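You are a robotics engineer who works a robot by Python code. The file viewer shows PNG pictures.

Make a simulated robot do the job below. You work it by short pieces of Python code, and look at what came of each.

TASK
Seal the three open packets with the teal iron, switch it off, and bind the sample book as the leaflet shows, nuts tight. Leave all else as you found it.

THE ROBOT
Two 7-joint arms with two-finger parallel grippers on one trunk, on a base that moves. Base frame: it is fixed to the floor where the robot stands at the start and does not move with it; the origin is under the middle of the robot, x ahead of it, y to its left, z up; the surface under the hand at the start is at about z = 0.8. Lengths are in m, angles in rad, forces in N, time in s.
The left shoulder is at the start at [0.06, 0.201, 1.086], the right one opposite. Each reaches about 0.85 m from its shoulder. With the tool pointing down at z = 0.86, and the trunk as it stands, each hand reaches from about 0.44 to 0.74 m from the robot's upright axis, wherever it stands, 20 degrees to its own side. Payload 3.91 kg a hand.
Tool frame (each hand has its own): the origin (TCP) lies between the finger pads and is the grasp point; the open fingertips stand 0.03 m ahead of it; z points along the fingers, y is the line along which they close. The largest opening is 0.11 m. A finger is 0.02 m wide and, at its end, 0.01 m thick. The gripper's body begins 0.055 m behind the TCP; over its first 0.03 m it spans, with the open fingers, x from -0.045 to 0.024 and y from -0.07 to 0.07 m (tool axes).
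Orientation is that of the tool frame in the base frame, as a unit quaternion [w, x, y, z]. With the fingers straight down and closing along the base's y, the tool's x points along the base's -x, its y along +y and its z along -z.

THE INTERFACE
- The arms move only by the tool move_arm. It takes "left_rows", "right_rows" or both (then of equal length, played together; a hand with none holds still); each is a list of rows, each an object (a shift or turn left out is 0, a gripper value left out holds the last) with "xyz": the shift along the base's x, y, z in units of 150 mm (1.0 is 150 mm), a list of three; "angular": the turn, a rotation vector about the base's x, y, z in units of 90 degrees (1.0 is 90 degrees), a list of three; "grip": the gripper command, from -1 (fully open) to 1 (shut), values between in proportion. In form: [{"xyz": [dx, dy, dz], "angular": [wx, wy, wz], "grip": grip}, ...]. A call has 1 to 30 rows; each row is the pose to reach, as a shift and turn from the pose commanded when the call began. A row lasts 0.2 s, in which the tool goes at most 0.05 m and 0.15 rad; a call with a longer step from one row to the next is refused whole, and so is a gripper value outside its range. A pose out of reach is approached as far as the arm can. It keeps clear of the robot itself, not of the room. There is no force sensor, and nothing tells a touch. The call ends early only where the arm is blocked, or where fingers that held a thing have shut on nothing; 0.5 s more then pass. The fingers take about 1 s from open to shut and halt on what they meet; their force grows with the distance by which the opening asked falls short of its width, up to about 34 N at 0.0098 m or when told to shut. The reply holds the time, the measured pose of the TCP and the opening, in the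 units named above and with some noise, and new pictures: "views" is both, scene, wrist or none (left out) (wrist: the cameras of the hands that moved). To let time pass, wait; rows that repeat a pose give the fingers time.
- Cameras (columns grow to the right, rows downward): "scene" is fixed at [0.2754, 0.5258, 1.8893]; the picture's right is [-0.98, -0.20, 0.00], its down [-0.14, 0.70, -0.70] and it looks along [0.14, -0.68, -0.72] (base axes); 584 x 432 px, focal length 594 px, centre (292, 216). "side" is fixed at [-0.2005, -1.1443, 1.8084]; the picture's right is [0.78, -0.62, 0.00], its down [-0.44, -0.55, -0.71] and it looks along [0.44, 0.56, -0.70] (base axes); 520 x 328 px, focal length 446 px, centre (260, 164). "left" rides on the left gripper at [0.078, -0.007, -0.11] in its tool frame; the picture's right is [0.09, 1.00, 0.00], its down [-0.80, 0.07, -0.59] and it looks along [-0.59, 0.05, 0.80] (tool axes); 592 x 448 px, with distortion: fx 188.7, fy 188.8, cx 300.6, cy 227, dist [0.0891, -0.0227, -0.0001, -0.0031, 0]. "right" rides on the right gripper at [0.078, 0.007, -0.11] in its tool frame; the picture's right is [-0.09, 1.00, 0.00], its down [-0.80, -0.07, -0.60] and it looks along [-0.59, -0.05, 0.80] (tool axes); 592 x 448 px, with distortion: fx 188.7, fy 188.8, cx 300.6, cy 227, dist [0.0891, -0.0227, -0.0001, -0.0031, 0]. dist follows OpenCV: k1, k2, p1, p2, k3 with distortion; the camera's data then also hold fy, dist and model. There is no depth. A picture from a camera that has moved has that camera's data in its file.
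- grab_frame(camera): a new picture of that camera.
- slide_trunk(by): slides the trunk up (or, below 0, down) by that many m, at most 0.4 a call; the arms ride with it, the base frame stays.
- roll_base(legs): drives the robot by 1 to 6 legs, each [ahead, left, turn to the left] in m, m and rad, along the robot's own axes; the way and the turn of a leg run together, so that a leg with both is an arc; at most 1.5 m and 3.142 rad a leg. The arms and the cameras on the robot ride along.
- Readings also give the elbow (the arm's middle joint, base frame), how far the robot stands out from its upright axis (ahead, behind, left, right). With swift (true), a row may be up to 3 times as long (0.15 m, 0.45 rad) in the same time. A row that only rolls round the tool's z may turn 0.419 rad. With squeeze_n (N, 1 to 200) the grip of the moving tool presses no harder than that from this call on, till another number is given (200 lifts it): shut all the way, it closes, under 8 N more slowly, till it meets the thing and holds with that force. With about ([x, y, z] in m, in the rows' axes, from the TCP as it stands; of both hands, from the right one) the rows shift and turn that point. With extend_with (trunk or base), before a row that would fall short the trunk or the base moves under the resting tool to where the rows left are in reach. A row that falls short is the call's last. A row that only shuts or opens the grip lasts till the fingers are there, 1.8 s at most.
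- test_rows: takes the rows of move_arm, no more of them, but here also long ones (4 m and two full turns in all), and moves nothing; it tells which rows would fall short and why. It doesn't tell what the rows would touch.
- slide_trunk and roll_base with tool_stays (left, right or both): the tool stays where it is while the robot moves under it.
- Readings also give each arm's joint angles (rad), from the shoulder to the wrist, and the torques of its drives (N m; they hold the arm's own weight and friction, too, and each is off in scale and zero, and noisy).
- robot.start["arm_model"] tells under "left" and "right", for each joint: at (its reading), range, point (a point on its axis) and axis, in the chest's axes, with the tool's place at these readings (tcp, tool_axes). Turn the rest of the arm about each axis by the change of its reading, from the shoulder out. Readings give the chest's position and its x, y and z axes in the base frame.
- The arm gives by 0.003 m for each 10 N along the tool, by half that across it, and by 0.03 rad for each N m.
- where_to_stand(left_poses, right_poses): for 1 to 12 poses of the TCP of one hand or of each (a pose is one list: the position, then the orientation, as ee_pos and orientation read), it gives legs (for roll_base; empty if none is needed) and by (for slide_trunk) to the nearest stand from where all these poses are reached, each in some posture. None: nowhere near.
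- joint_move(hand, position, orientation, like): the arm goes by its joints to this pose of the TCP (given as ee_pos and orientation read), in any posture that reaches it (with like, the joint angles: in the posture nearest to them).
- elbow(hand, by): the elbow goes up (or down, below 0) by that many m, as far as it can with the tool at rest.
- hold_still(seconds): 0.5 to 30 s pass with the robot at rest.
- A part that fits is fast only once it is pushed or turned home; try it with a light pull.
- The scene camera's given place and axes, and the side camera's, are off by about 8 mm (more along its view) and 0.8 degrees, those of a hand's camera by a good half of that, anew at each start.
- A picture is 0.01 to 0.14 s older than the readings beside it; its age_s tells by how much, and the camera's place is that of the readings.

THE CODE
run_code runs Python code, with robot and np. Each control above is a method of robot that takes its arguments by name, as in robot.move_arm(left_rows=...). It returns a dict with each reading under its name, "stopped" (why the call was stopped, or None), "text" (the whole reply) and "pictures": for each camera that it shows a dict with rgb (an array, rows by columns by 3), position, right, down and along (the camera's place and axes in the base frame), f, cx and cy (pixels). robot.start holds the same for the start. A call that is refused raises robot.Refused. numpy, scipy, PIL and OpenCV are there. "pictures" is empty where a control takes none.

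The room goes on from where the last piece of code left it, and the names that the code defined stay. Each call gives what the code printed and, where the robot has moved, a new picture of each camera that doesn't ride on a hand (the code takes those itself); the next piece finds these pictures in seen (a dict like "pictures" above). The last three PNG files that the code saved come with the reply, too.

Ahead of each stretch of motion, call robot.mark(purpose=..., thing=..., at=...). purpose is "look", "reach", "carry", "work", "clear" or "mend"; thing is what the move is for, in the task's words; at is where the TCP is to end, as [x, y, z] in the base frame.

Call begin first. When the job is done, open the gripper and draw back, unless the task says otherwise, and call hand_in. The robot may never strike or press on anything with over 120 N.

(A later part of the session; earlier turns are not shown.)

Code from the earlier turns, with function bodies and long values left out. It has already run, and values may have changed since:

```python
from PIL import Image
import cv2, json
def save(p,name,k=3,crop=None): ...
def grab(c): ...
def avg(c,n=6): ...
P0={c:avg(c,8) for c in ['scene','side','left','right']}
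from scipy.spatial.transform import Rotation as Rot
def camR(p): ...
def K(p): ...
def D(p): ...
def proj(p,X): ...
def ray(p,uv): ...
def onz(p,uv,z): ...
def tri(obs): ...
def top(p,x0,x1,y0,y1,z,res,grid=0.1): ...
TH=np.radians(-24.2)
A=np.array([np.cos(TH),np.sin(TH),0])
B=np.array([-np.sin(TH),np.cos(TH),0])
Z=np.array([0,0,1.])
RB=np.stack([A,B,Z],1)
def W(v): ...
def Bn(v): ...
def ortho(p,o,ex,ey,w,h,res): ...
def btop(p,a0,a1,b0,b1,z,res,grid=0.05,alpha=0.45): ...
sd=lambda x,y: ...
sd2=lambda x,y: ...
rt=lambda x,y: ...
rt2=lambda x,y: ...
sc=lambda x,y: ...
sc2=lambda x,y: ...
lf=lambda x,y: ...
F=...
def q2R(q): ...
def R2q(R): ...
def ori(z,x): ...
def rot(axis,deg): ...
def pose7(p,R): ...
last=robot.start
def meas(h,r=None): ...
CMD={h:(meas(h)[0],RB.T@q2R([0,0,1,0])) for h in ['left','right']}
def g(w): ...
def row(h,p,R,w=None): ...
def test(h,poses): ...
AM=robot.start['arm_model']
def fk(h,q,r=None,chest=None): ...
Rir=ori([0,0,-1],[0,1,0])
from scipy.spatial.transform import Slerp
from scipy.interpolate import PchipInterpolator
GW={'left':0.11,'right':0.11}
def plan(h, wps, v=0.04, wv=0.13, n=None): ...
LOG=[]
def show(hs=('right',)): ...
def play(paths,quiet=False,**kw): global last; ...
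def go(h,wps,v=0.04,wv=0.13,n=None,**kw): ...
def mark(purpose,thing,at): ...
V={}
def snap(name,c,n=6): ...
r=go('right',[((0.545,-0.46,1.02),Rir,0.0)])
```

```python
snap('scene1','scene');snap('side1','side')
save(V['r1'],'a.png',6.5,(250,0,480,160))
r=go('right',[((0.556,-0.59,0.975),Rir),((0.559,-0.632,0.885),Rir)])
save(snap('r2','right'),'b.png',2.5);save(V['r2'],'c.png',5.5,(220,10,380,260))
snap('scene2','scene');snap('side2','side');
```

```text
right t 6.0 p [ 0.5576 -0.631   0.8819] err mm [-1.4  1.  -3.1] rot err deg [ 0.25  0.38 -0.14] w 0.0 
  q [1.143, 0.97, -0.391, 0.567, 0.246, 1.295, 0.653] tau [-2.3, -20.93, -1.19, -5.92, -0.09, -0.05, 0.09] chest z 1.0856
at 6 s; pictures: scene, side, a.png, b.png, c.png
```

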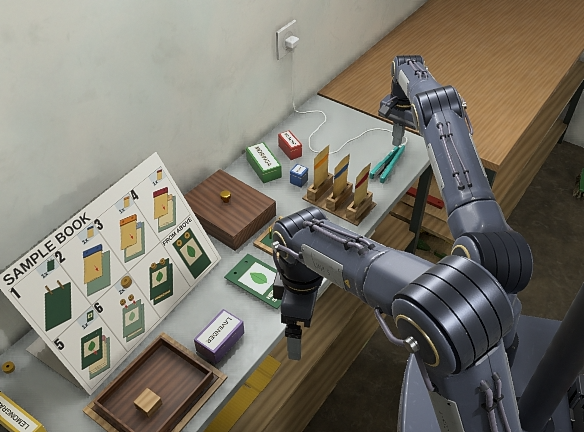

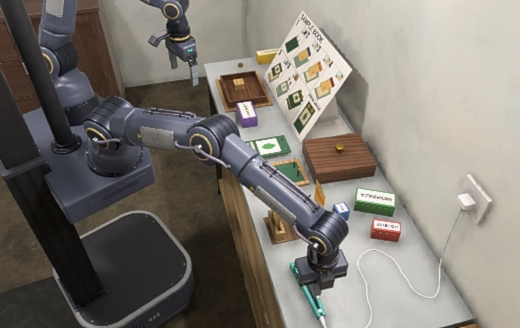

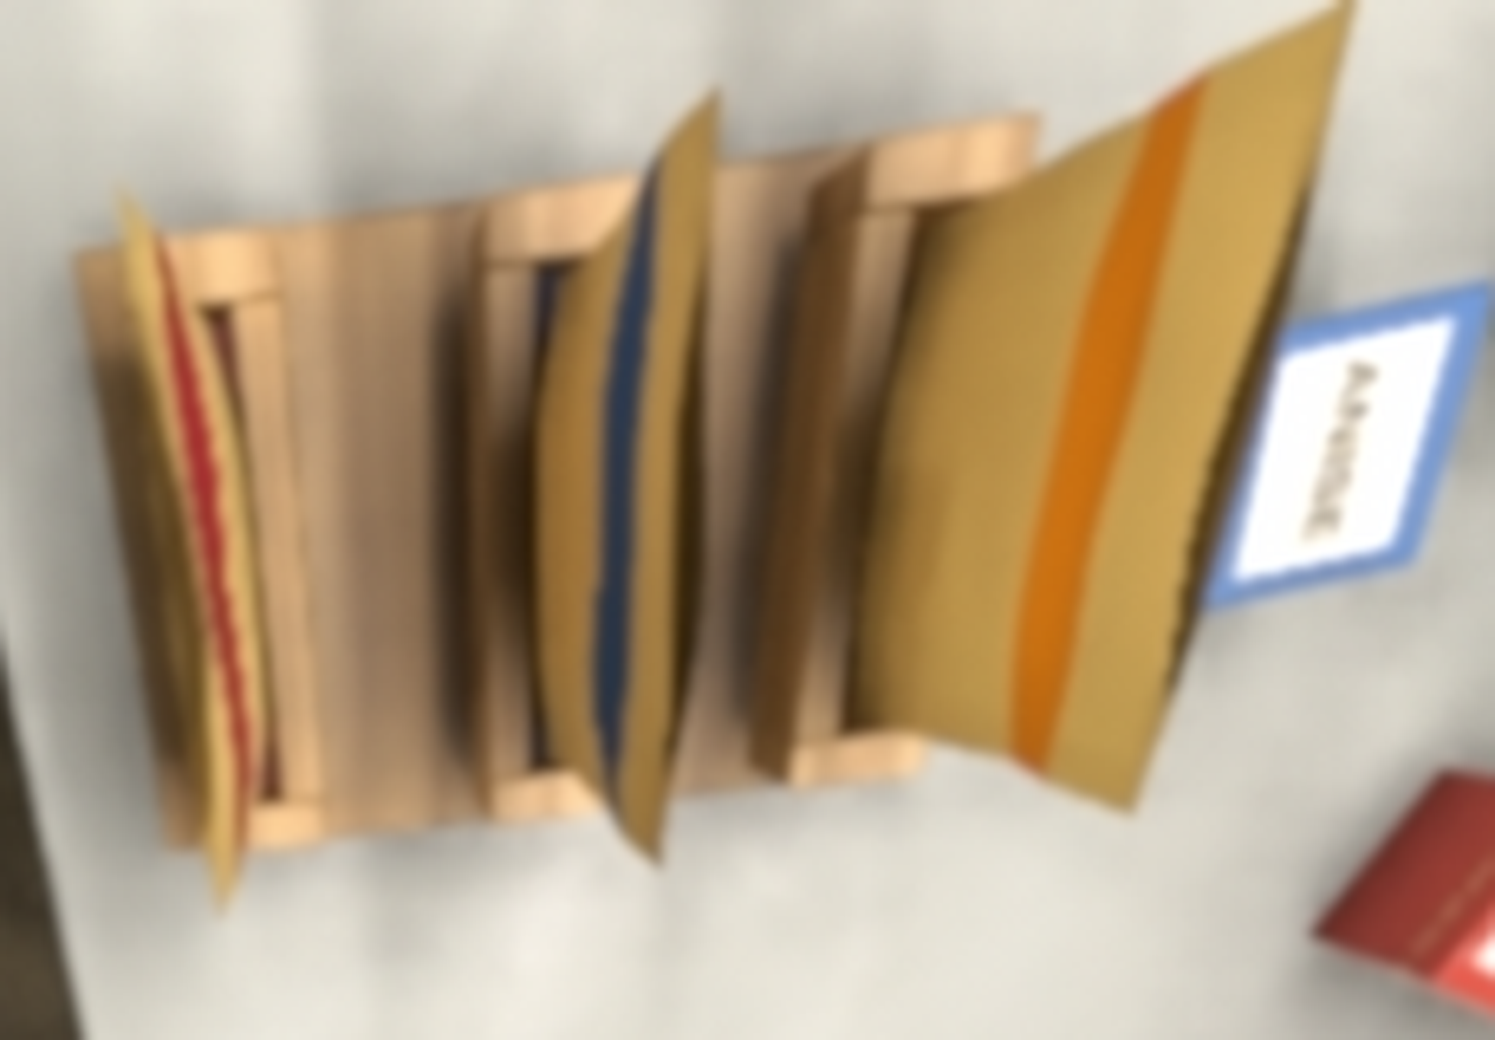

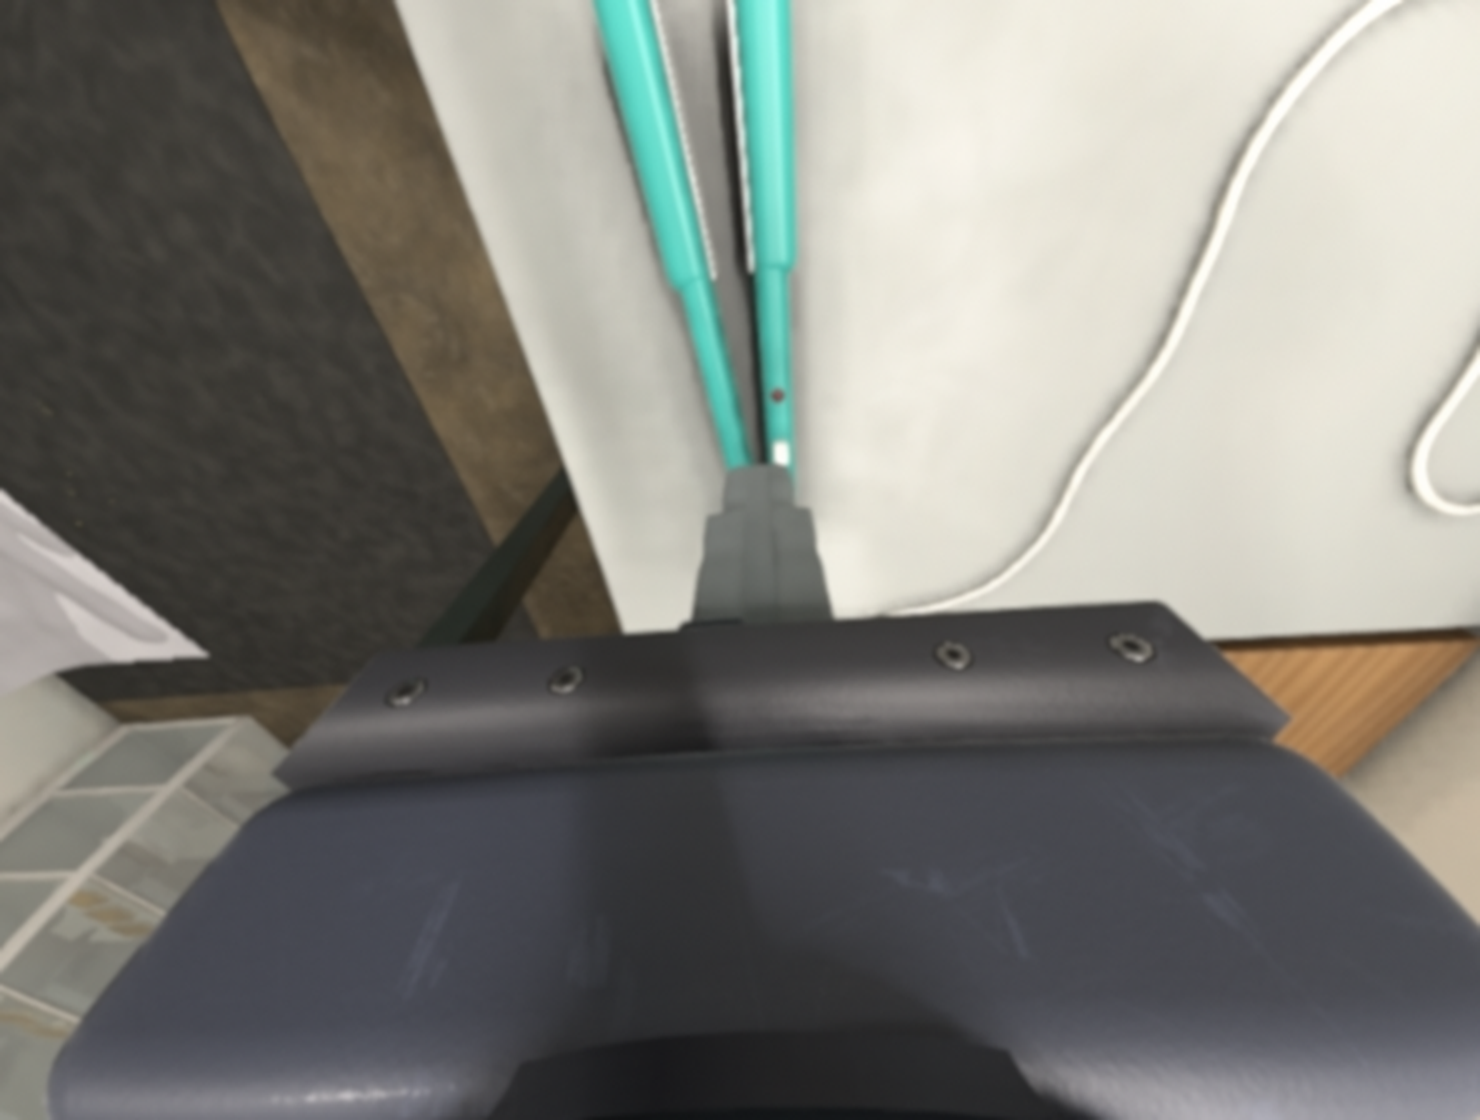

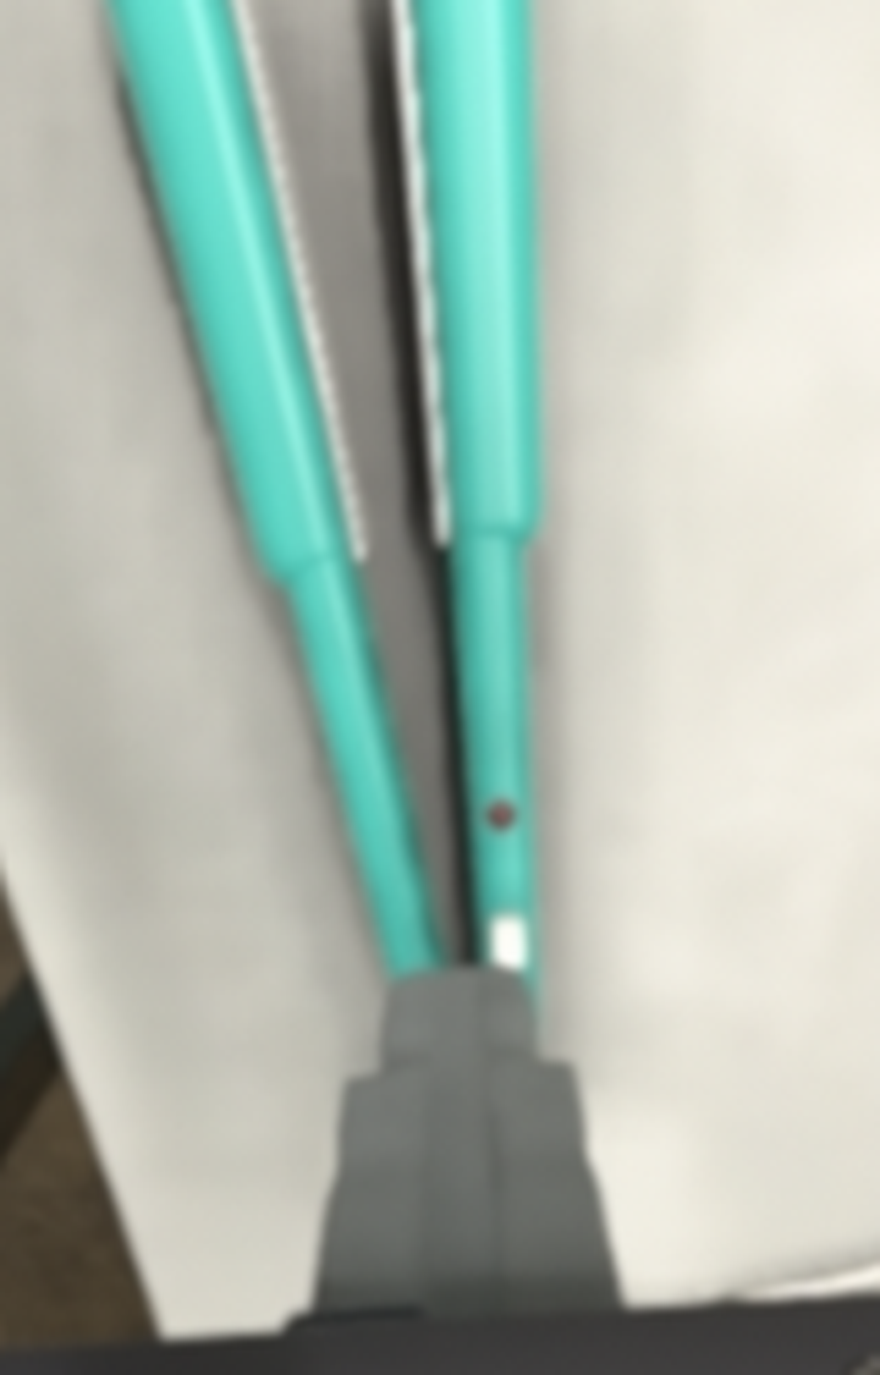

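```python
from scipy.optimize import least_squares
def nm(p): return [k for k in V if V[k] is p][0]
OBS={k:[(nm(p),uv) for p,uv in o] for k,o in F.items()}
def add(k,v,x,y,s=1,o=(0,0)): 
    OBS[k]=[e for e in OBS.get(k,[]) if e[0]!=v]+[(v,np.array([o[0]+x/s,o[1]+y/s]))]
for k,(x,y) in {'red+':(118,180),'red-':(224,920),'blue+':(718,86),'blue-':(660,866),'or+':(1358,-5),'or-':(1134,816),'rack n+':(73,255),'rack n-':(168,850)}.items(): add(k,'r1',x,y,6.5,(250,0))
OBS['red+']=[e for e in OBS['red+'] if e[0]!='right0'];OBS['blue+']=[e for e in OBS['blue+'] if e[0]!='right0']
del OBS['leaf tl']
add('led','r2',500,815,5.5,(220,10));add('led','side0',748,1253,10,(240,165))
add('button','r2',508,945,5.5,(220,10))
add('plF in','r2',443,546,5.5,(220,10));add('plF in','side0',678,1140,10,(240,165));add('plF in','right0',118,296,6.5,(0,80))
add('plN in','r2',360,560,5.5,(220,10));add('plN in','side0',640,1160,10,(240,165))
# rosehip box top corners
add('ros a','r1',1236,305,2.5);add('ros b','r1',1346,356,2.5);add('ros c','r1',1283,419,2.5);add('ros d','r1',1176,374,2.5)
add('ros a','side0',823,983,4.5,(190,0));add('ros b','side0',949,993,4.5,(190,0));add('ros b','right0',772,1295,6.5,(0,80));add('ros c','right0',642,1248,6.5,(0,80));add('ros c','scene0',88,98,10,(280,120));add('ros d','scene0',220,240,10,(280,120))
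TOOLOBS=[('right0',(0.01,-0.055,0.03),(578/2.5,480/2.5)),('right0',(-0.01,-0.055,0.03),(593/2.5,530/2.5)),('right0',(0.01,0.055,0.03),(943/2.5,450/2.5)),('right0',(-0.01,0.055,0.03),(937/2.5,500/2.5)),('r2',(0.01,0,0.03),(757/2.5,464/2.5)),
('left0',(0.01,-0.055,0.03),(568/2.5,463/2.5)),('left0',(-0.01,-0.055,0.03),(577/2.5,516/2.5)),('left0',(0.01,0.055,0.03),(920/2.5,491/2.5)),('left0',(-0.01,0.055,0.03),(906/2.5,541/2.5))]
CAMS=['scene','side','left','right'];COR={c:np.zeros(6) for c in CAMS}
def cc(p,cor=None):
    if isinstance(p,str): p=V[p]
    d=(cor or COR)[p['cam']];R=camR(p);q=dict(p)
    q['position']=p['position']+R.T@d[:3];R2=Rot.from_rotvec(d[3:]).as_matrix()@R
    q['right'],q['down'],q['along']=R2;return q
for v in ['right0','r1','r2','left0']:
    p=V[v];t,R=p['tcp'];print(v,R.T@(Bn(p['position'])-t),(Bn(camR(p))@R).ravel())
for v,X,uv in TOOLOBS:
    t,R=V[v]['tcp'];print(v,proj(V[v],W(t+R@np.array(X)))-uv)
ps=[grab('right') for i in range(6)];print(np.array([p['position'] for p in ps]),np.array([p['along'] for p in ps]))
save(V['scene1'],'a.png',11,(290,120,420,230));save(V['side2'],'b.png',14,(270,240,360,328));save(V['scene2'],'c.png',14,(350,110,430,200))
```

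```text
right0 [ 0.0774  0.009  -0.1099] [-0.0877  0.9961  0.0009 -0.7997 -0.0699 -0.5963 -0.5939 -0.053   0.8028]
r1 [ 0.0782  0.0069 -0.1106] [-0.0885  0.9961 -0.0022 -0.8011 -0.0726 -0.5941 -0.5919 -0.0508  0.8044]
r2 [ 0.0777  0.0068 -0.1094] [-0.0866  0.9962 -0.002  -0.8005 -0.0708 -0.5952 -0.5931 -0.0499  0.8036]
left0 [ 0.0793 -0.0076 -0.1096] [ 0.0896  0.996   0.0012 -0.7993  0.0726 -0.5965 -0.5942  0.0525  0.8026]
right0 [-1.7834  4.2068]
right0 [-0.44    4.7427]
right0 [-10.6413   5.3387]
right0 [-11.2297   7.3651]
r2 [-3.6852  6.3107]
left0 [5.5758 1.9539]
left0 [5.0771 2.5995]
left0 [1.156  2.1845]
left0 [-0.3082  2.3349]
[[ 0.2886 -0.7368  0.9916]
 [ 0.2886 -0.7368  0.9916]
 [ 0.2886 -0.7368  0.9916]
 [ 0.2886 -0.7368  0.9916]
 [ 0.2886 -0.7368  0.9916]
 [ 0.2886 -0.7368  0.9916]] [[-0.2934 -0.5144 -0.8058]
 [-0.2934 -0.5144 -0.8058]
 [-0.2934 -0.5144 -0.8058]
 [-0.2934 -0.5144 -0.8058]
 [-0.2934 -0.5144 -0.8058]
 [-0.2934 -0.5144 -0.8058]]
at 6 s; pictures: a.png, b.png, c.png
```

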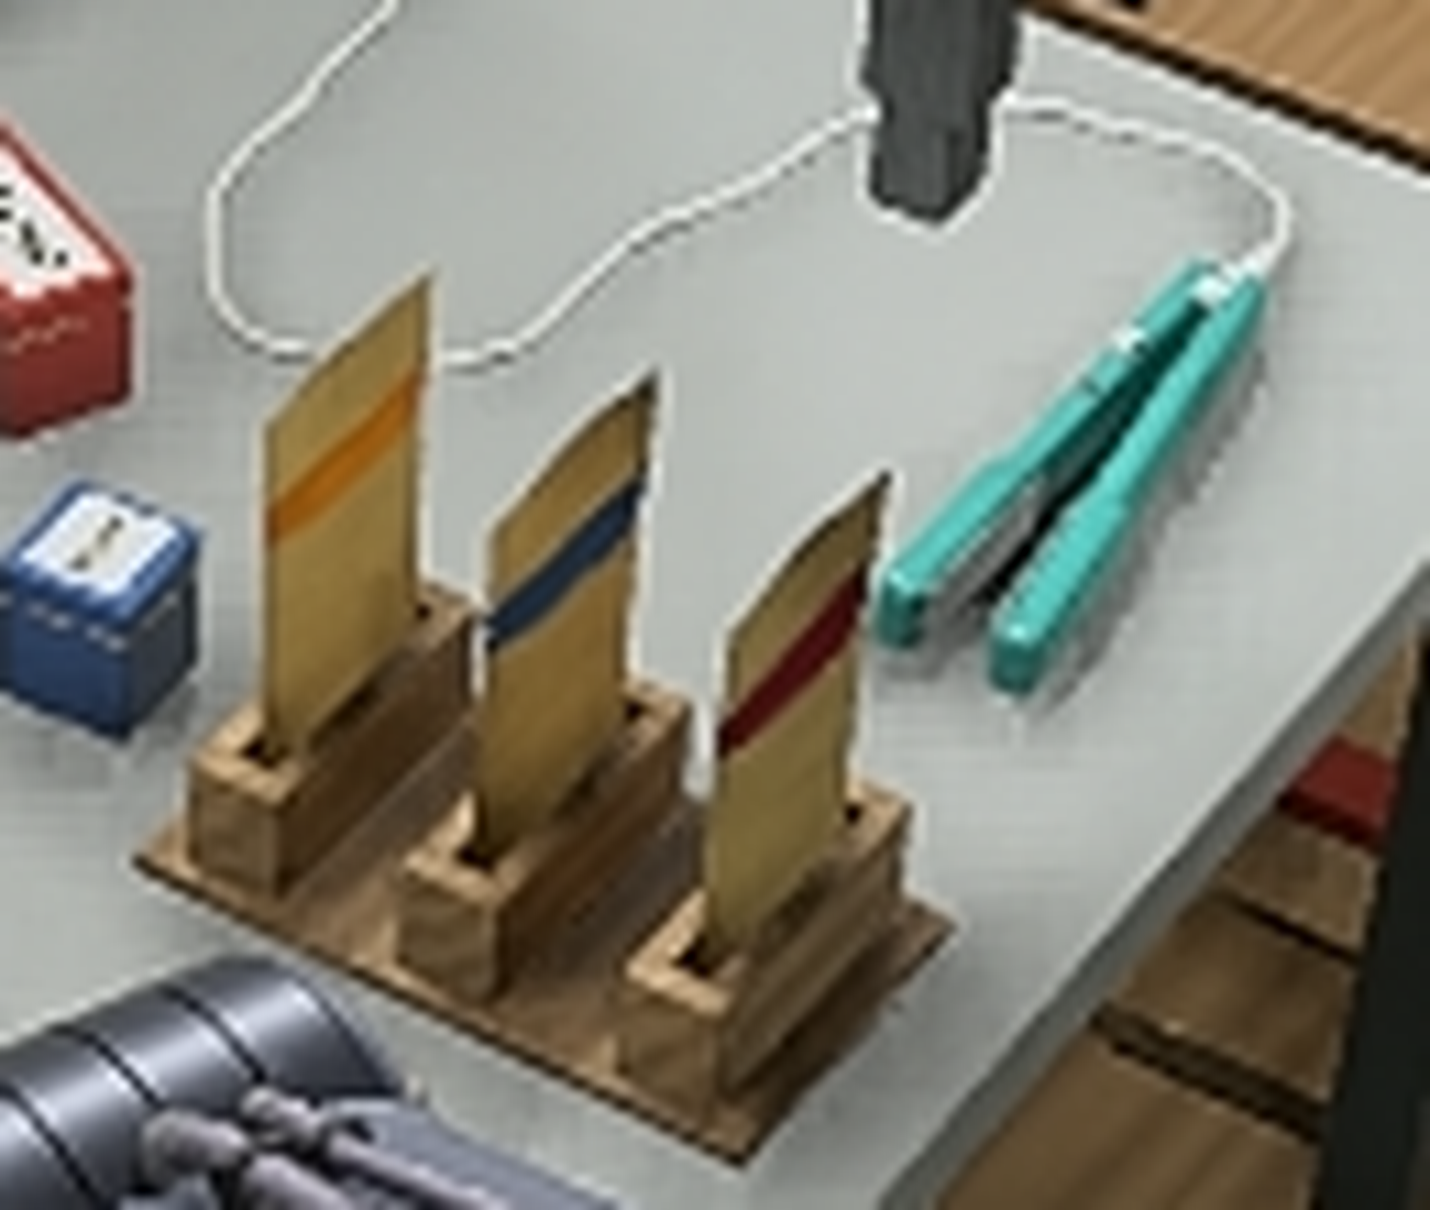

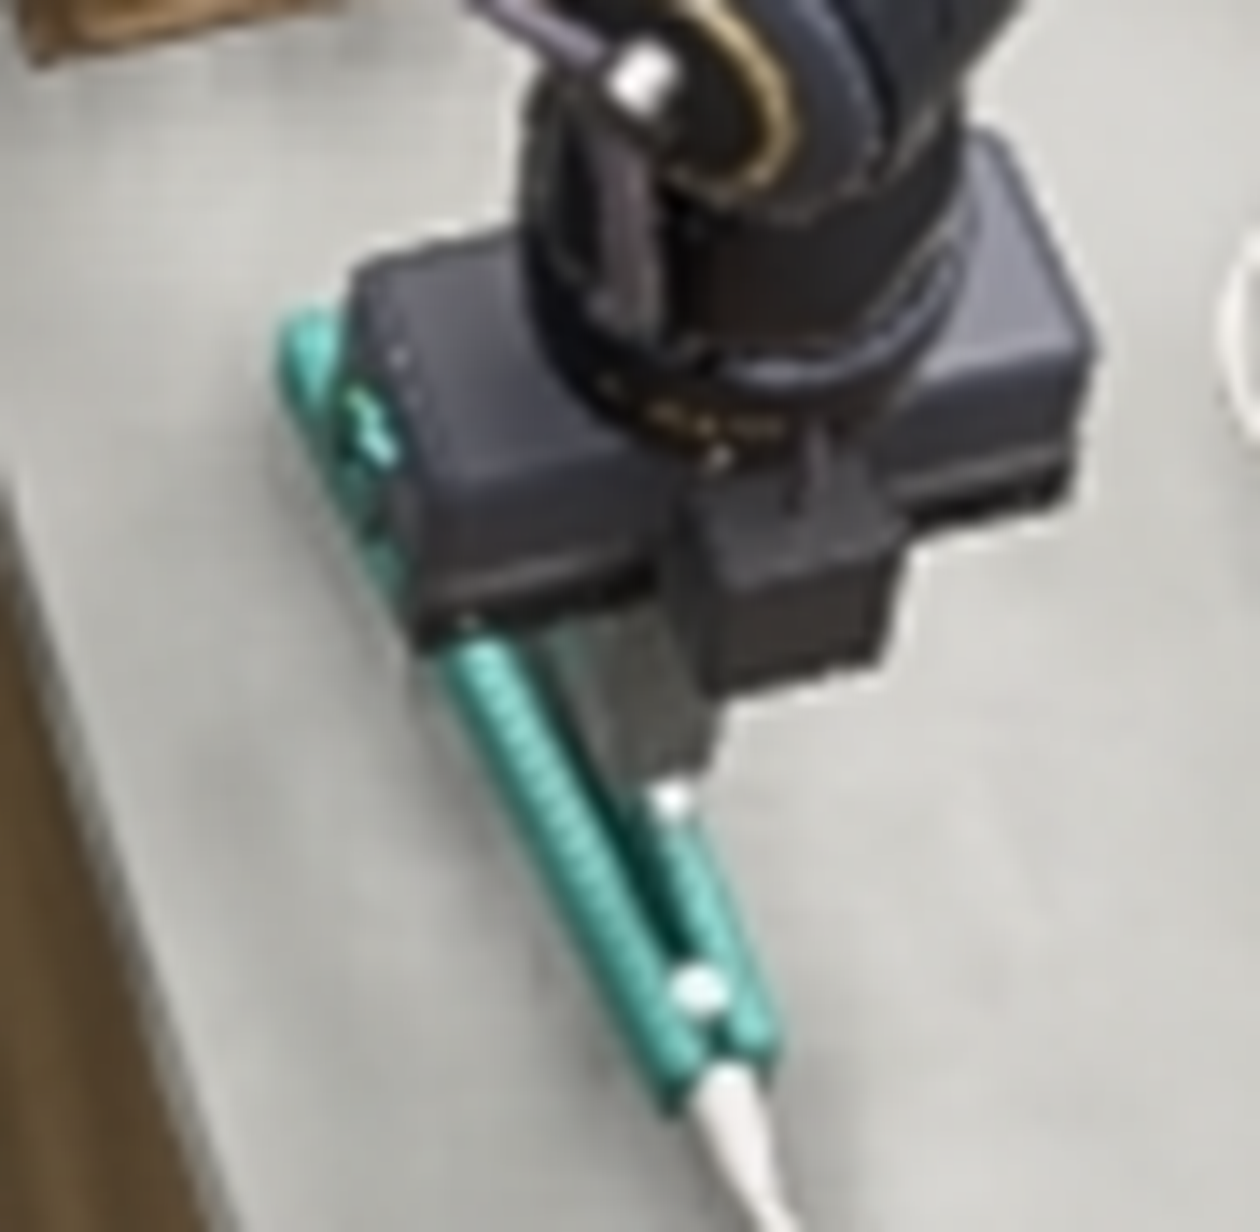

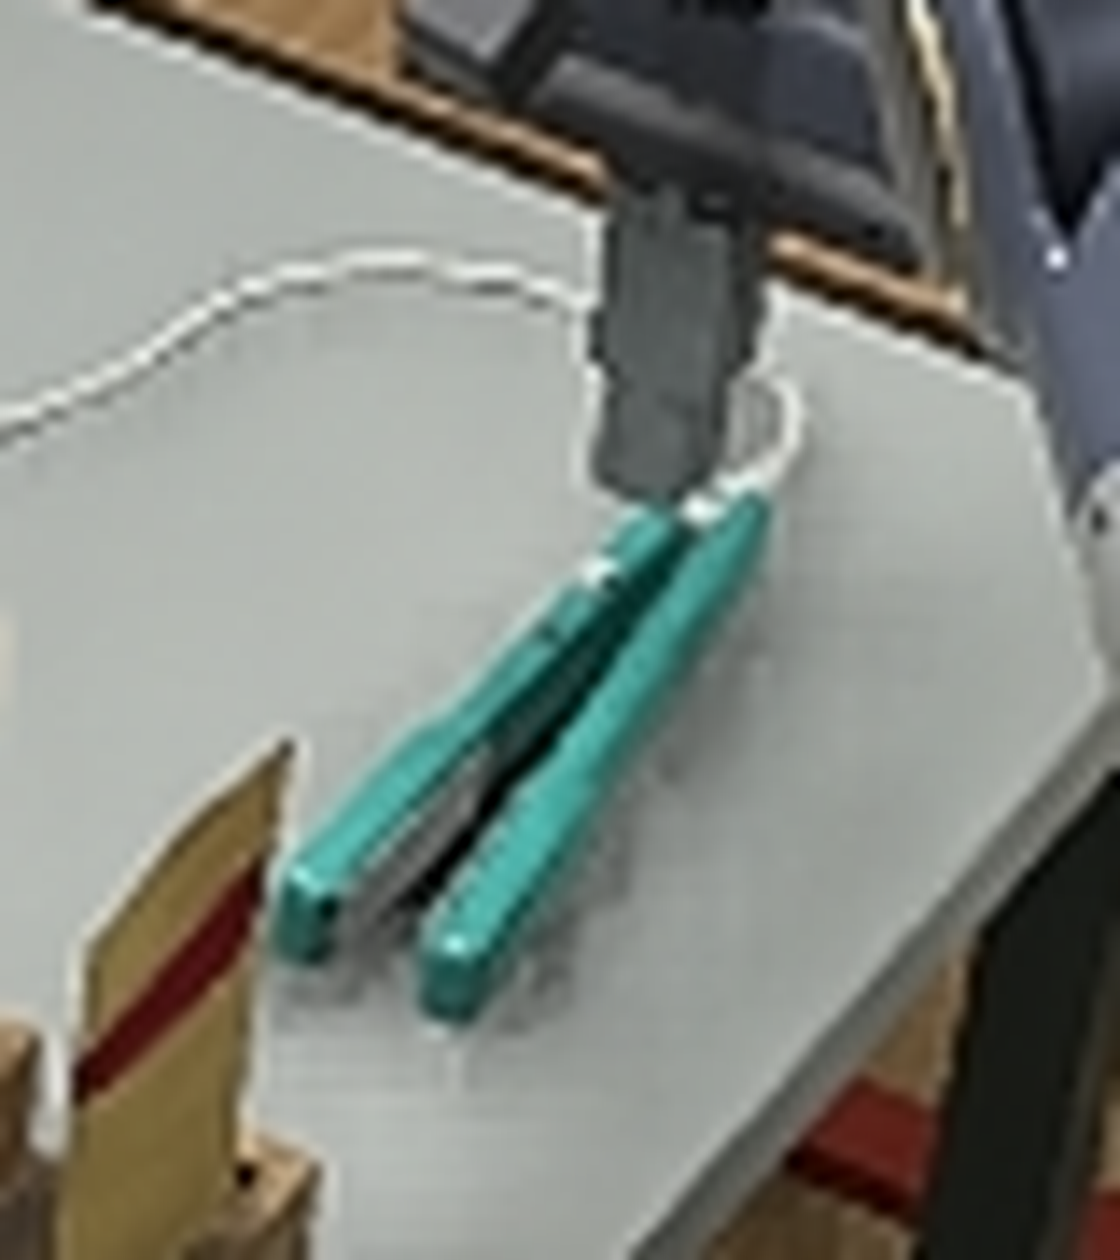

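```python
r=robot.grab_frame(camera='right');print({k:v for k,v in r.items() if k!='pictures'})
o=(290,120)
for k,(x,y) in {'red+':(726,632),'red-':(890,468),'blue+':(492,527),'blue-':(658,368),'or+':(266,425),'or-':(432,270),'rack n+':(742,1155),'rack n-':(957,920),'led':(1088,386),'plF in':(1040,472),'button':(1128,337),'hinge':(1212,288)}.items():
    OBS[k]=[e for e in OBS[k] if e[0]!='scene0'];add(k,'scene1',x,y,11,o)
# slot block top corners
add('blkO +n','scene1',280,797,11,o);add('blkO +n','r1',871,148,6.5,(250,0));add('blkO +n','side0',682,372,10,(240,165))
add('blkO +f','scene1',186,755,11,o);add('blkO +f','r1',1041,111,6.5,(250,0))
add('blkO -n','scene1',478,605,11,o);add('blkO -n','r1',789,786,6.5,(250,0));add('blkO -n','side0',780,602,10,(240,165))
add('blkO -f','r1',921,770,6.5,(250,0));add('blkO -f','side0',870,585,10,(240,165))
add('blkR +n','scene1',722,1017,11,o);add('blkR +n','right0',1213,497,6.5,(0,80));add('blkR +n','side0',280,455,10,(240,165))
add('blkR -n','scene1',913,803,11,o);add('blkR -n','right0',757,350,6.5,(0,80));add('blkR -n','side0',362,692,10,(240,165))
add('blkR +f','scene1',620,965,11,o);add('blkR +f','right0',1213,598,6.5,(0,80));add('blkR +f','r1',274,235,6.5,(250,0))
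add('blkR -f','r1',325,838,6.5,(250,0));add('blkR -f','side0',458,672,10,(240,165))
TOOLOBS=[(v,V[v]['cam'],X,uv) for v,X,uv in TOOLOBS]
TOOLOBS+=[('scene1','right',(0.01,-0.01,0.03),(290+935/11,120+225/11)),('scene1','right',(0.01,0.01,0.03),(290+870/11,120+192/11)),('scene1','right',(-0.01,-0.01,0.03),(290+985/11,120+172/11)),('scene2','right',(0.01,0.01,0.03),(350+592/14,110+478/14)),('side2','right',(-0.01,0.01,0.03),(270+708/14,240+775/14)),('side2','right',(-0.01,-0.01,0.03),(270+625/14,240+792/14))]
MT={'right':np.array([0.078,0.007,-0.11]),'left':np.array([0.078,-0.007,-0.11])}
MR={'right':camR({'right':[-0.0876,0.9961,-0.001],'down':[-0.8004,-0.0711,-0.5952],'along':[-0.593,-0.0512,0.8036]})}
MR['left']=camR({'right':[0.0876,0.9961,0.001],'down':[-0.8004,0.0711,-0.5952],'along':[-0.593,0.0512,0.8036]})
def tcpof(p):
    if isinstance(p,str): p=V[p]
    h=p['cam'];R=RB.T@camR(p).T@MR[h];return Bn(p['position'])-R@MT[h],R
PAIR={'scene1':'r1','scene2':'r2','side2':'r2'}
PT={}
def ba(verbose=True):
    global TIPZ
    ks=[k for k in OBS if len(OBS[k])>=2]
    x0=np.concatenate([COR[c] for c in CAMS]+[[0.0]]+[tri([(cc(v),uv) for v,uv in OBS[k]])[0] for k in ks])
    byv={}
    for i,k in enumerate(ks):
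        for v,uv in OBS[k]: byv.setdefault(v,[]).append((i,uv))
    def res(x):
        cor={c:x[6*i:6*i+6] for i,c in enumerate(CAMS)};X=x[25:].reshape(-1,3);out=[]
        for c in CAMS:
            s=1 if c in('scene','side') else 0.55
            out.append(cor[c]/(s*np.array([.006,.006,.010,.009,.009,.009])))
        out.append([x[24]/0.003])
        for v,l in byv.items(): out.append(((proj(cc(v,cor),X[[i for i,_ in l]])-np.array([u for _,u in l]))/0.5).ravel())
        for v,h,Xt,uv in TOOLOBS:
            t,R=tcpof(PAIR.get(v,v));out.append((proj(cc(v,cor),W(t+R@(np.array(Xt)+[0,0,x[24]])))-uv)/0.9)
        return np.concatenate(out)
    s=least_squares(res,x0,loss='soft_l1',x_scale=0.001)
    for i,c in enumerate(CAMS): COR[c]=s.x[6*i:6*i+6];print(c,np.round(COR[c][:3]*1000,1),np.round(np.degrees(COR[c][3:]),2))
    TIPZ=0.03+s.x[24];print('tip z',TIPZ,'rms',np.sqrt(np.mean(s.fun**2)))
    for k,X in zip(ks,s.x[25:].reshape(-1,3)):
        PT[k]=Bn(X)
        if verbose: print('%-9s'%k,Bn(X),' '.join('%s(%.1f,%.1f)'%(v,*(proj(cc(v),X)-uv)) for v,uv in OBS[k]))
    if verbose: print(np.round(s.fun[-2*len(TOOLOBS):].reshape(-1,2)*0.9,1).tolist())
ba()
for v in ['right0','r1','r2']: print(tcpof(v)[0],V[v]['tcp'][0])
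Image.fromarray(btop(cc('r2'),0.5,0.6,-0.68,-0.48,0.82,0.00015,0.01,0.25)).save('a.png')
Image.fromarray(btop(cc('side1'),0.5,0.6,-0.68,-0.48,0.82,0.00015,0.01,0.25)).save('b.png')
```

```text
{'stopped': None, 'text': 'taken', 'taken': ''}
scene [-1.9 -2.5  5.5] [-0.03 -0.    0.  ]
side [ 8.9 -4.2 -5.9] [-0.02 -0.06 -0.46]
left [ 2.1 -0.1  4.1] [-0.04  0.   -0.14]
right [-2.4  3.5  9.7] [-0.24  0.25 -0.1 ]
tip z 0.030302785471589253 rms 0.7024957214723336
red-      [ 0.5289 -0.4269  0.9385] side0(0.2,0.3) right0(0.1,0.1) r1(-0.2,-0.0) scene1(-0.0,-0.2)
red+      [ 0.529  -0.3578  0.9384] side0(-0.8,-1.5) r1(0.2,0.1) scene1(0.2,0.3)
blue-     [ 0.5894 -0.426   0.9385] side0(0.2,0.4) right0(-0.1,0.1) r1(-0.2,-0.1) scene1(-0.2,-0.2)
blue+     [ 0.5901 -0.3573  0.938 ] side0(-0.2,-0.8) r1(0.0,0.1) scene1(-0.3,0.2)
or-       [ 0.6504 -0.4271  0.9386] side0(0.6,0.6) right0(-0.1,0.3) r1(-0.3,-0.3) scene1(0.0,-0.5)
or+       [ 0.6504 -0.3581  0.9394] side0(-0.2,-0.6) right0(0.8,1.3) r1(-0.2,0.2) scene1(-0.1,-0.5)
rack n-   [ 0.5043 -0.4393  0.8017] side0(-0.1,-0.2) right0(0.1,-0.4) r1(0.2,0.1) scene1(-0.6,-0.3)
rack n+   [ 0.5042 -0.3437  0.8006] side0(0.1,-0.1) right0(-0.1,0.2) r1(-0.1,0.0) scene1(0.0,0.3)
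jig n-    [ 0.5006 -0.2506  0.8099] side0(-0.1,-0.5) left0(0.2,-0.4) right0(-0.5,0.4)
jig n+    [ 0.5013 -0.1408  0.8078] side0(-0.1,-0.0) left0(0.1,-0.6) right0(-0.1,1.4)
jig f-    [ 0.6776 -0.252   0.8093] side0(0.4,-0.5) left0(0.0,-0.3)
jig f+    [ 0.675  -0.139   0.8101] side0(0.4,-0.3) left0(-0.1,-0.1) scene0(0.1,0.3)
post- b   [ 0.6512 -0.2166  0.8081] side0(0.2,0.0) left0(-0.1,0.1) right0(0.2,-0.2)
post+ b   [ 0.651  -0.1765  0.8088] side0(0.2,-0.1) left0(-0.1,0.1) right0(0.1,-0.4)
post- t   [ 0.651  -0.2158  0.8499] left0(-0.1,0.4) right0(0.0,-0.5)
post+ t   [ 0.6503 -0.1757  0.8504] left0(0.0,0.3) right0(0.0,-0.3) scene0(0.1,-0.1)
cov n-    [ 0.5122 -0.1037  0.8111] side0(-0.6,0.3) left0(0.1,-0.1) right0(-0.1,0.7)
cov n+    [ 0.5133 -0.0185  0.8058] left0(0.1,-0.5) right0(-0.0,0.6)
cov f-    [ 0.6641 -0.1038  0.8102] side0(-0.0,0.3) left0(-0.1,0.8) scene0(0.2,0.4)
cov f+    [ 0.664  -0.0162  0.8094] side0(0.3,-0.2) scene0(0.2,0.1)
button    [ 0.5651 -0.6311  0.8221] side0(0.0,0.1) r2(-0.0,-0.0) scene1(-0.1,-0.1)
hinge     [ 0.5582 -0.6647  0.8187] side0(0.0,-0.0) scene1(0.0,0.0)
knob      [ 0.7948 -0.1847  0.8711] side0(0.0,0.1) scene0(0.4,-0.2) left0(0.2,0.2)
leaf tr   [ 0.864  -0.0541  1.0608] side0(-0.2,0.1) scene0(-0.1,-0.1)
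leaf bl   [0.6922 0.3614 0.8052] side0(-0.4,0.3) scene0(-0.2,-0.1)
leaf br   [ 0.7107 -0.0584  0.8059] side0(-0.1,0.1) scene0(-0.1,-0.1)
led       [ 0.5651 -0.6111  0.8192] r2(-0.1,-0.0) side0(0.1,0.0) scene1(-0.0,-0.1)
plF in    [ 0.5597 -0.5762  0.8165] r2(0.1,-0.2) side0(0.4,0.4) right0(-0.3,-0.3) scene1(-0.2,0.2)
plN in    [ 0.548  -0.5771  0.8152] r2(0.0,0.0) side0(-0.1,-0.0)
ros a     [ 0.7888 -0.4544  0.8401] r1(0.1,0.0) side0(-0.1,0.2)
ros b     [ 0.857  -0.486   0.8403] r1(0.3,-0.1) side0(-0.3,1.7) right0(-0.2,-0.5)
ros c     [ 0.8416 -0.5181  0.8418] r1(0.0,0.2) right0(0.3,0.1) scene0(0.4,0.0)
ros d     [ 0.7729 -0.4853  0.8418] r1(0.2,0.1) scene0(0.3,0.5)
blkO +n   [ 0.6368 -0.3496  0.8371] scene1(0.1,-0.0) r1(-0.0,-0.0) side0(0.1,0.0)
blkO +f   [ 0.6623 -0.3485  0.8369] scene1(0.2,0.1) r1(0.1,0.0)
blkO -n   [ 0.6365 -0.4348  0.8361] scene1(0.1,-0.2) r1(-0.1,-0.2) side0(0.3,0.1)
blkO -f   [ 0.6621 -0.4352  0.8365] r1(-0.1,-0.0) side0(0.2,-0.1)
blkR +n   [ 0.5162 -0.3478  0.8354] scene1(-0.4,0.2) right0(-0.2,-0.0) side0(-0.2,-0.0)
blkR -n   [ 0.516  -0.4346  0.8367] scene1(-0.0,-0.2) right0(0.1,-0.1) side0(0.0,-0.0)
blkR +f   [ 0.5424 -0.3489  0.8348] scene1(0.2,0.6) right0(-0.4,-0.1) r1(0.2,-0.1)
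blkR -f   [ 0.5421 -0.4344  0.8365] r1(0.1,0.0) side0(-0.3,-0.0)
[[0.2, -0.9], [1.9, 1.2], [0.4, -1.4], [-1.2, 2.6], [0.2, -0.1], [0.1, -0.5], [0.3, 1.0], [-0.0, -0.3], [-1.5, 0.6], [0.4, -0.4], [-0.9, -0.4], [0.0, 0.3], [-1.0, -0.2], [0.6, -1.1], [-1.4, -0.4]]
[ 0.4388 -0.1862  1.0379] [ 0.4389 -0.1881  1.0379]
[ 0.5441 -0.4575  1.0222] [ 0.5441 -0.4578  1.0217]
[ 0.5575 -0.6313  0.8813] [ 0.5576 -0.631   0.8819]
at 6 s; pictures: a.png, b.png
```

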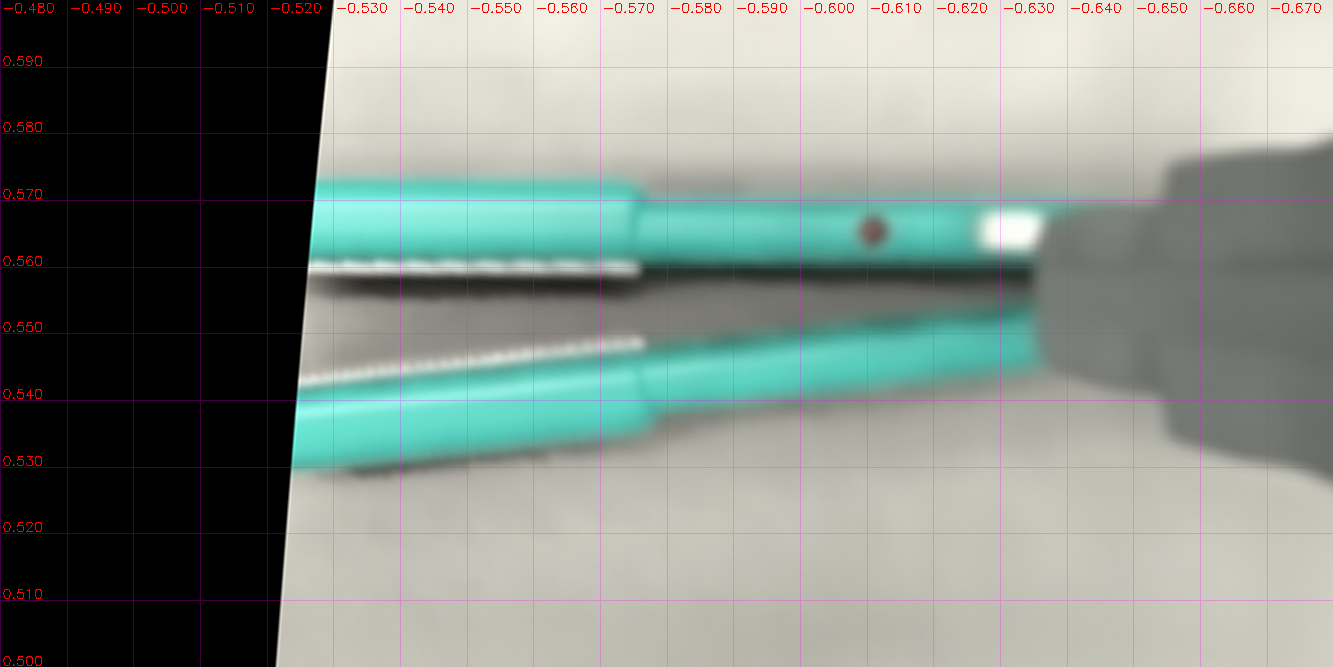

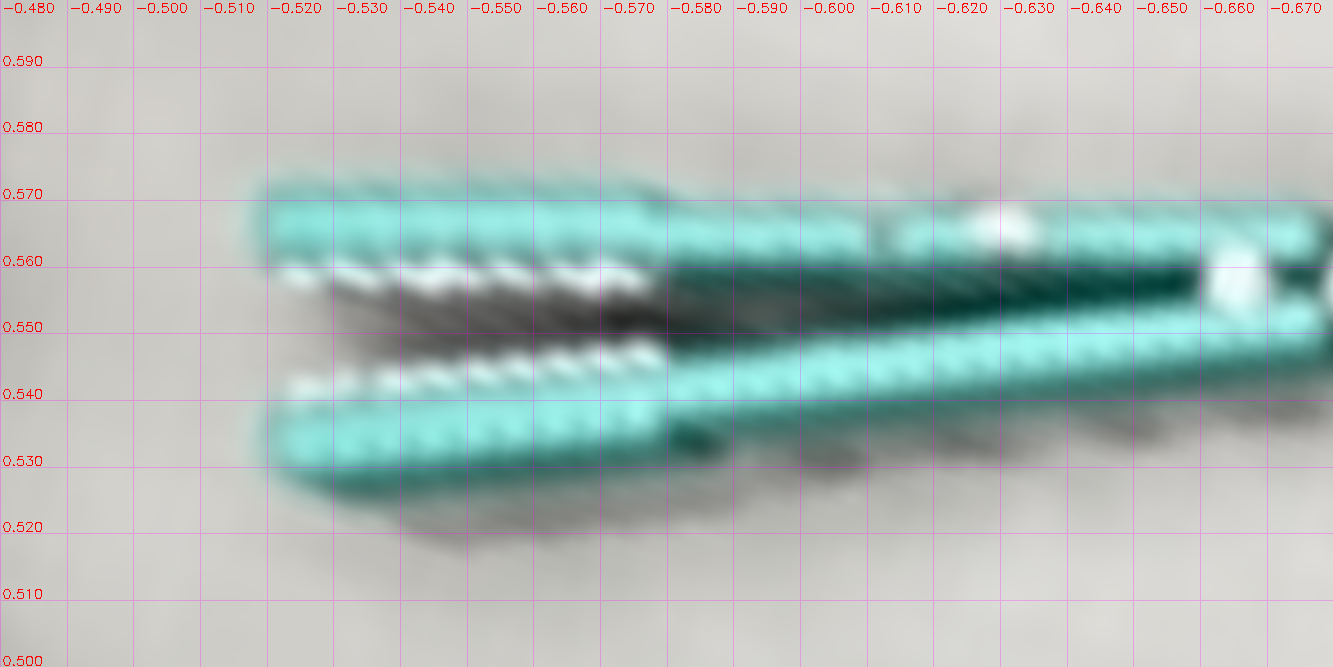

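```python
mark('work','teal iron (switch on)',(0.565,-0.633,0.848))
r=go('right',[((0.566,-0.634,0.864),Rir),((0.566,-0.634,0.851),Rir)],v=0.009)
save(snap('r3','right'),'a.png',5.5,(220,10,380,260));print(tcpof('r3')[0])
```

```text
right t 7.2 p [ 0.5651 -0.6333  0.8555] err mm [-0.9  0.7  4.5] rot err deg [-0.03  0.16 -0.04] w 0.0 
  q [1.155, 1.042, -0.386, 0.504, 0.251, 1.276, 0.667] tau [-2.27, -17.52, -0.43, -3.79, 0.08, 0.37, 0.02] chest z 1.0855
[ 0.5643 -0.6329  0.856 ]
at 7 s; pictures: scene, side, a.png
```

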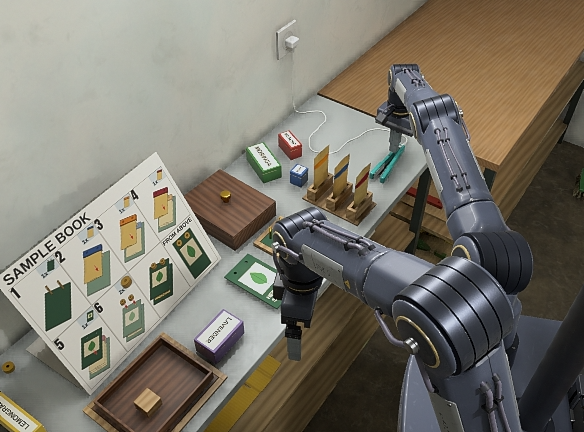

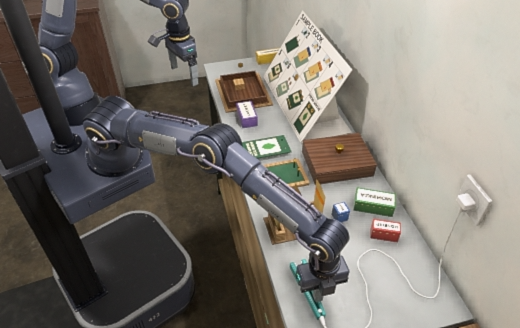

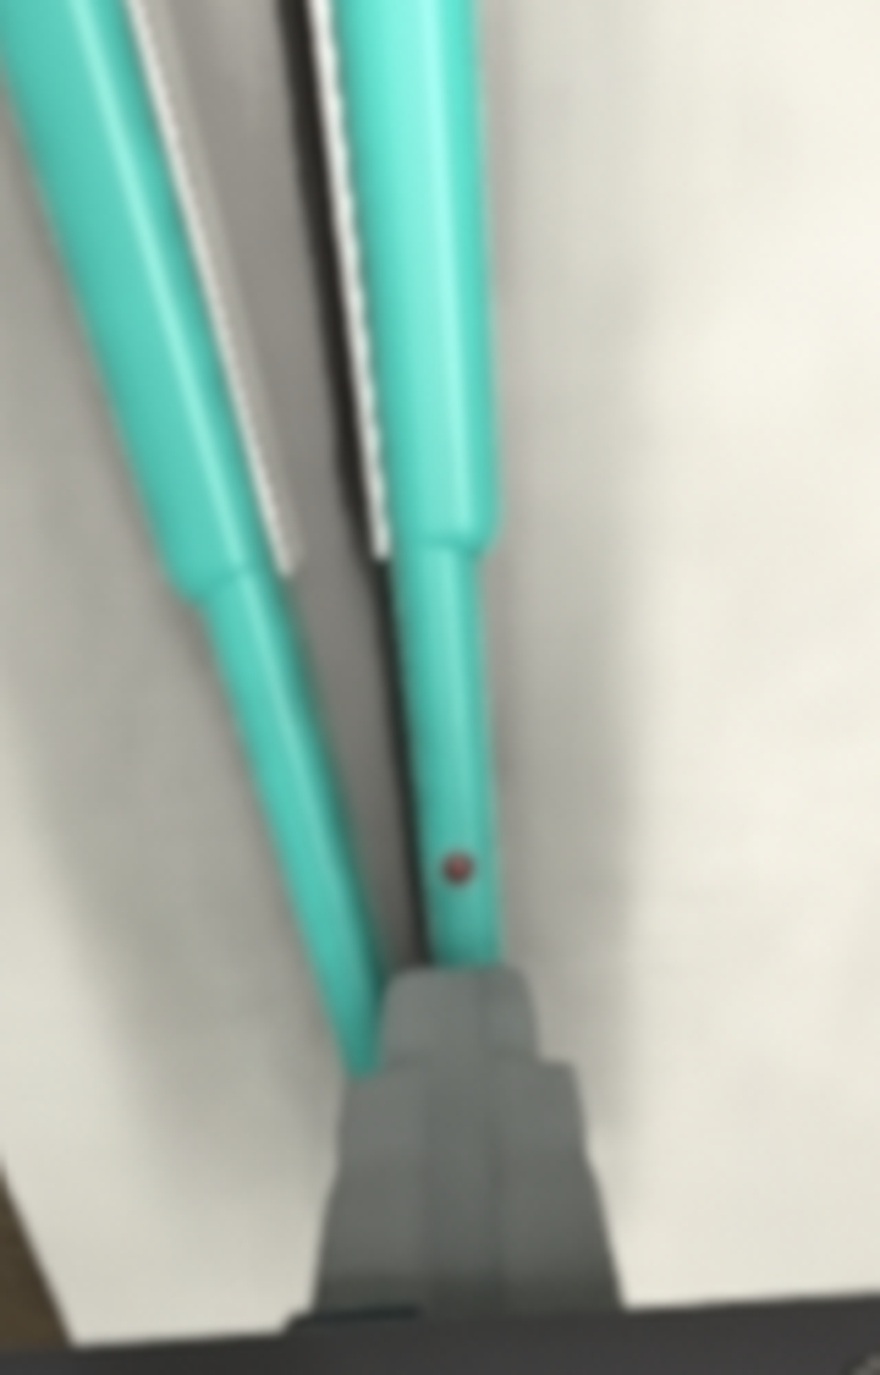

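```python
def jac(h,r=None):
    r=r or last;q=np.array(r[h+'_joint angles']);p0,R0,_=fk(h,q,r);J=np.zeros((6,7))
    for i in range(7):
        d=q.copy();d[i]+=1e-5;p,R,_=fk(h,d,r);J[:3,i]=(p-p0)/1e-5;J[3:,i]=Rot.from_matrix(R@R0.T).as_rotvec()/1e-5
    return J
def force(h,r0,r=None):
    r=r or last;dt=np.array(r[h+'_joint torques'])-np.array(r0[h+'_joint torques'])
    return np.round(np.linalg.lstsq(jac(h,r)[:3].T,dt,rcond=None)[0],1)
print(force('right',LOG[-2]))
free=LOG[-2]
r=go('right',[((0.566,-0.634,0.847),Rir)],n=2)
print(force('right',free))
save(snap('r4','right'),'a.png',5.5,(220,10,380,260));print(tcpof('r4')[0])
```

```text
[-1.1  2.3 -4.7]
right t 7.7 p [ 0.5652 -0.6338  0.8554] err mm [-0.8  0.2  8.4] rot err deg [-0.03  0.16 -0.04] w 0.0 
  q [1.161, 1.052, -0.384, 0.487, 0.251, 1.285, 0.667] tau [-1.25, -13.09, 0.02, -2.99, 0.21, -0.46, 0.11] chest z 1.0861
[  2.2  -2.  -13.6]
[ 0.5644 -0.6333  0.8559]
at 8 s; pictures: scene, side, a.png
```

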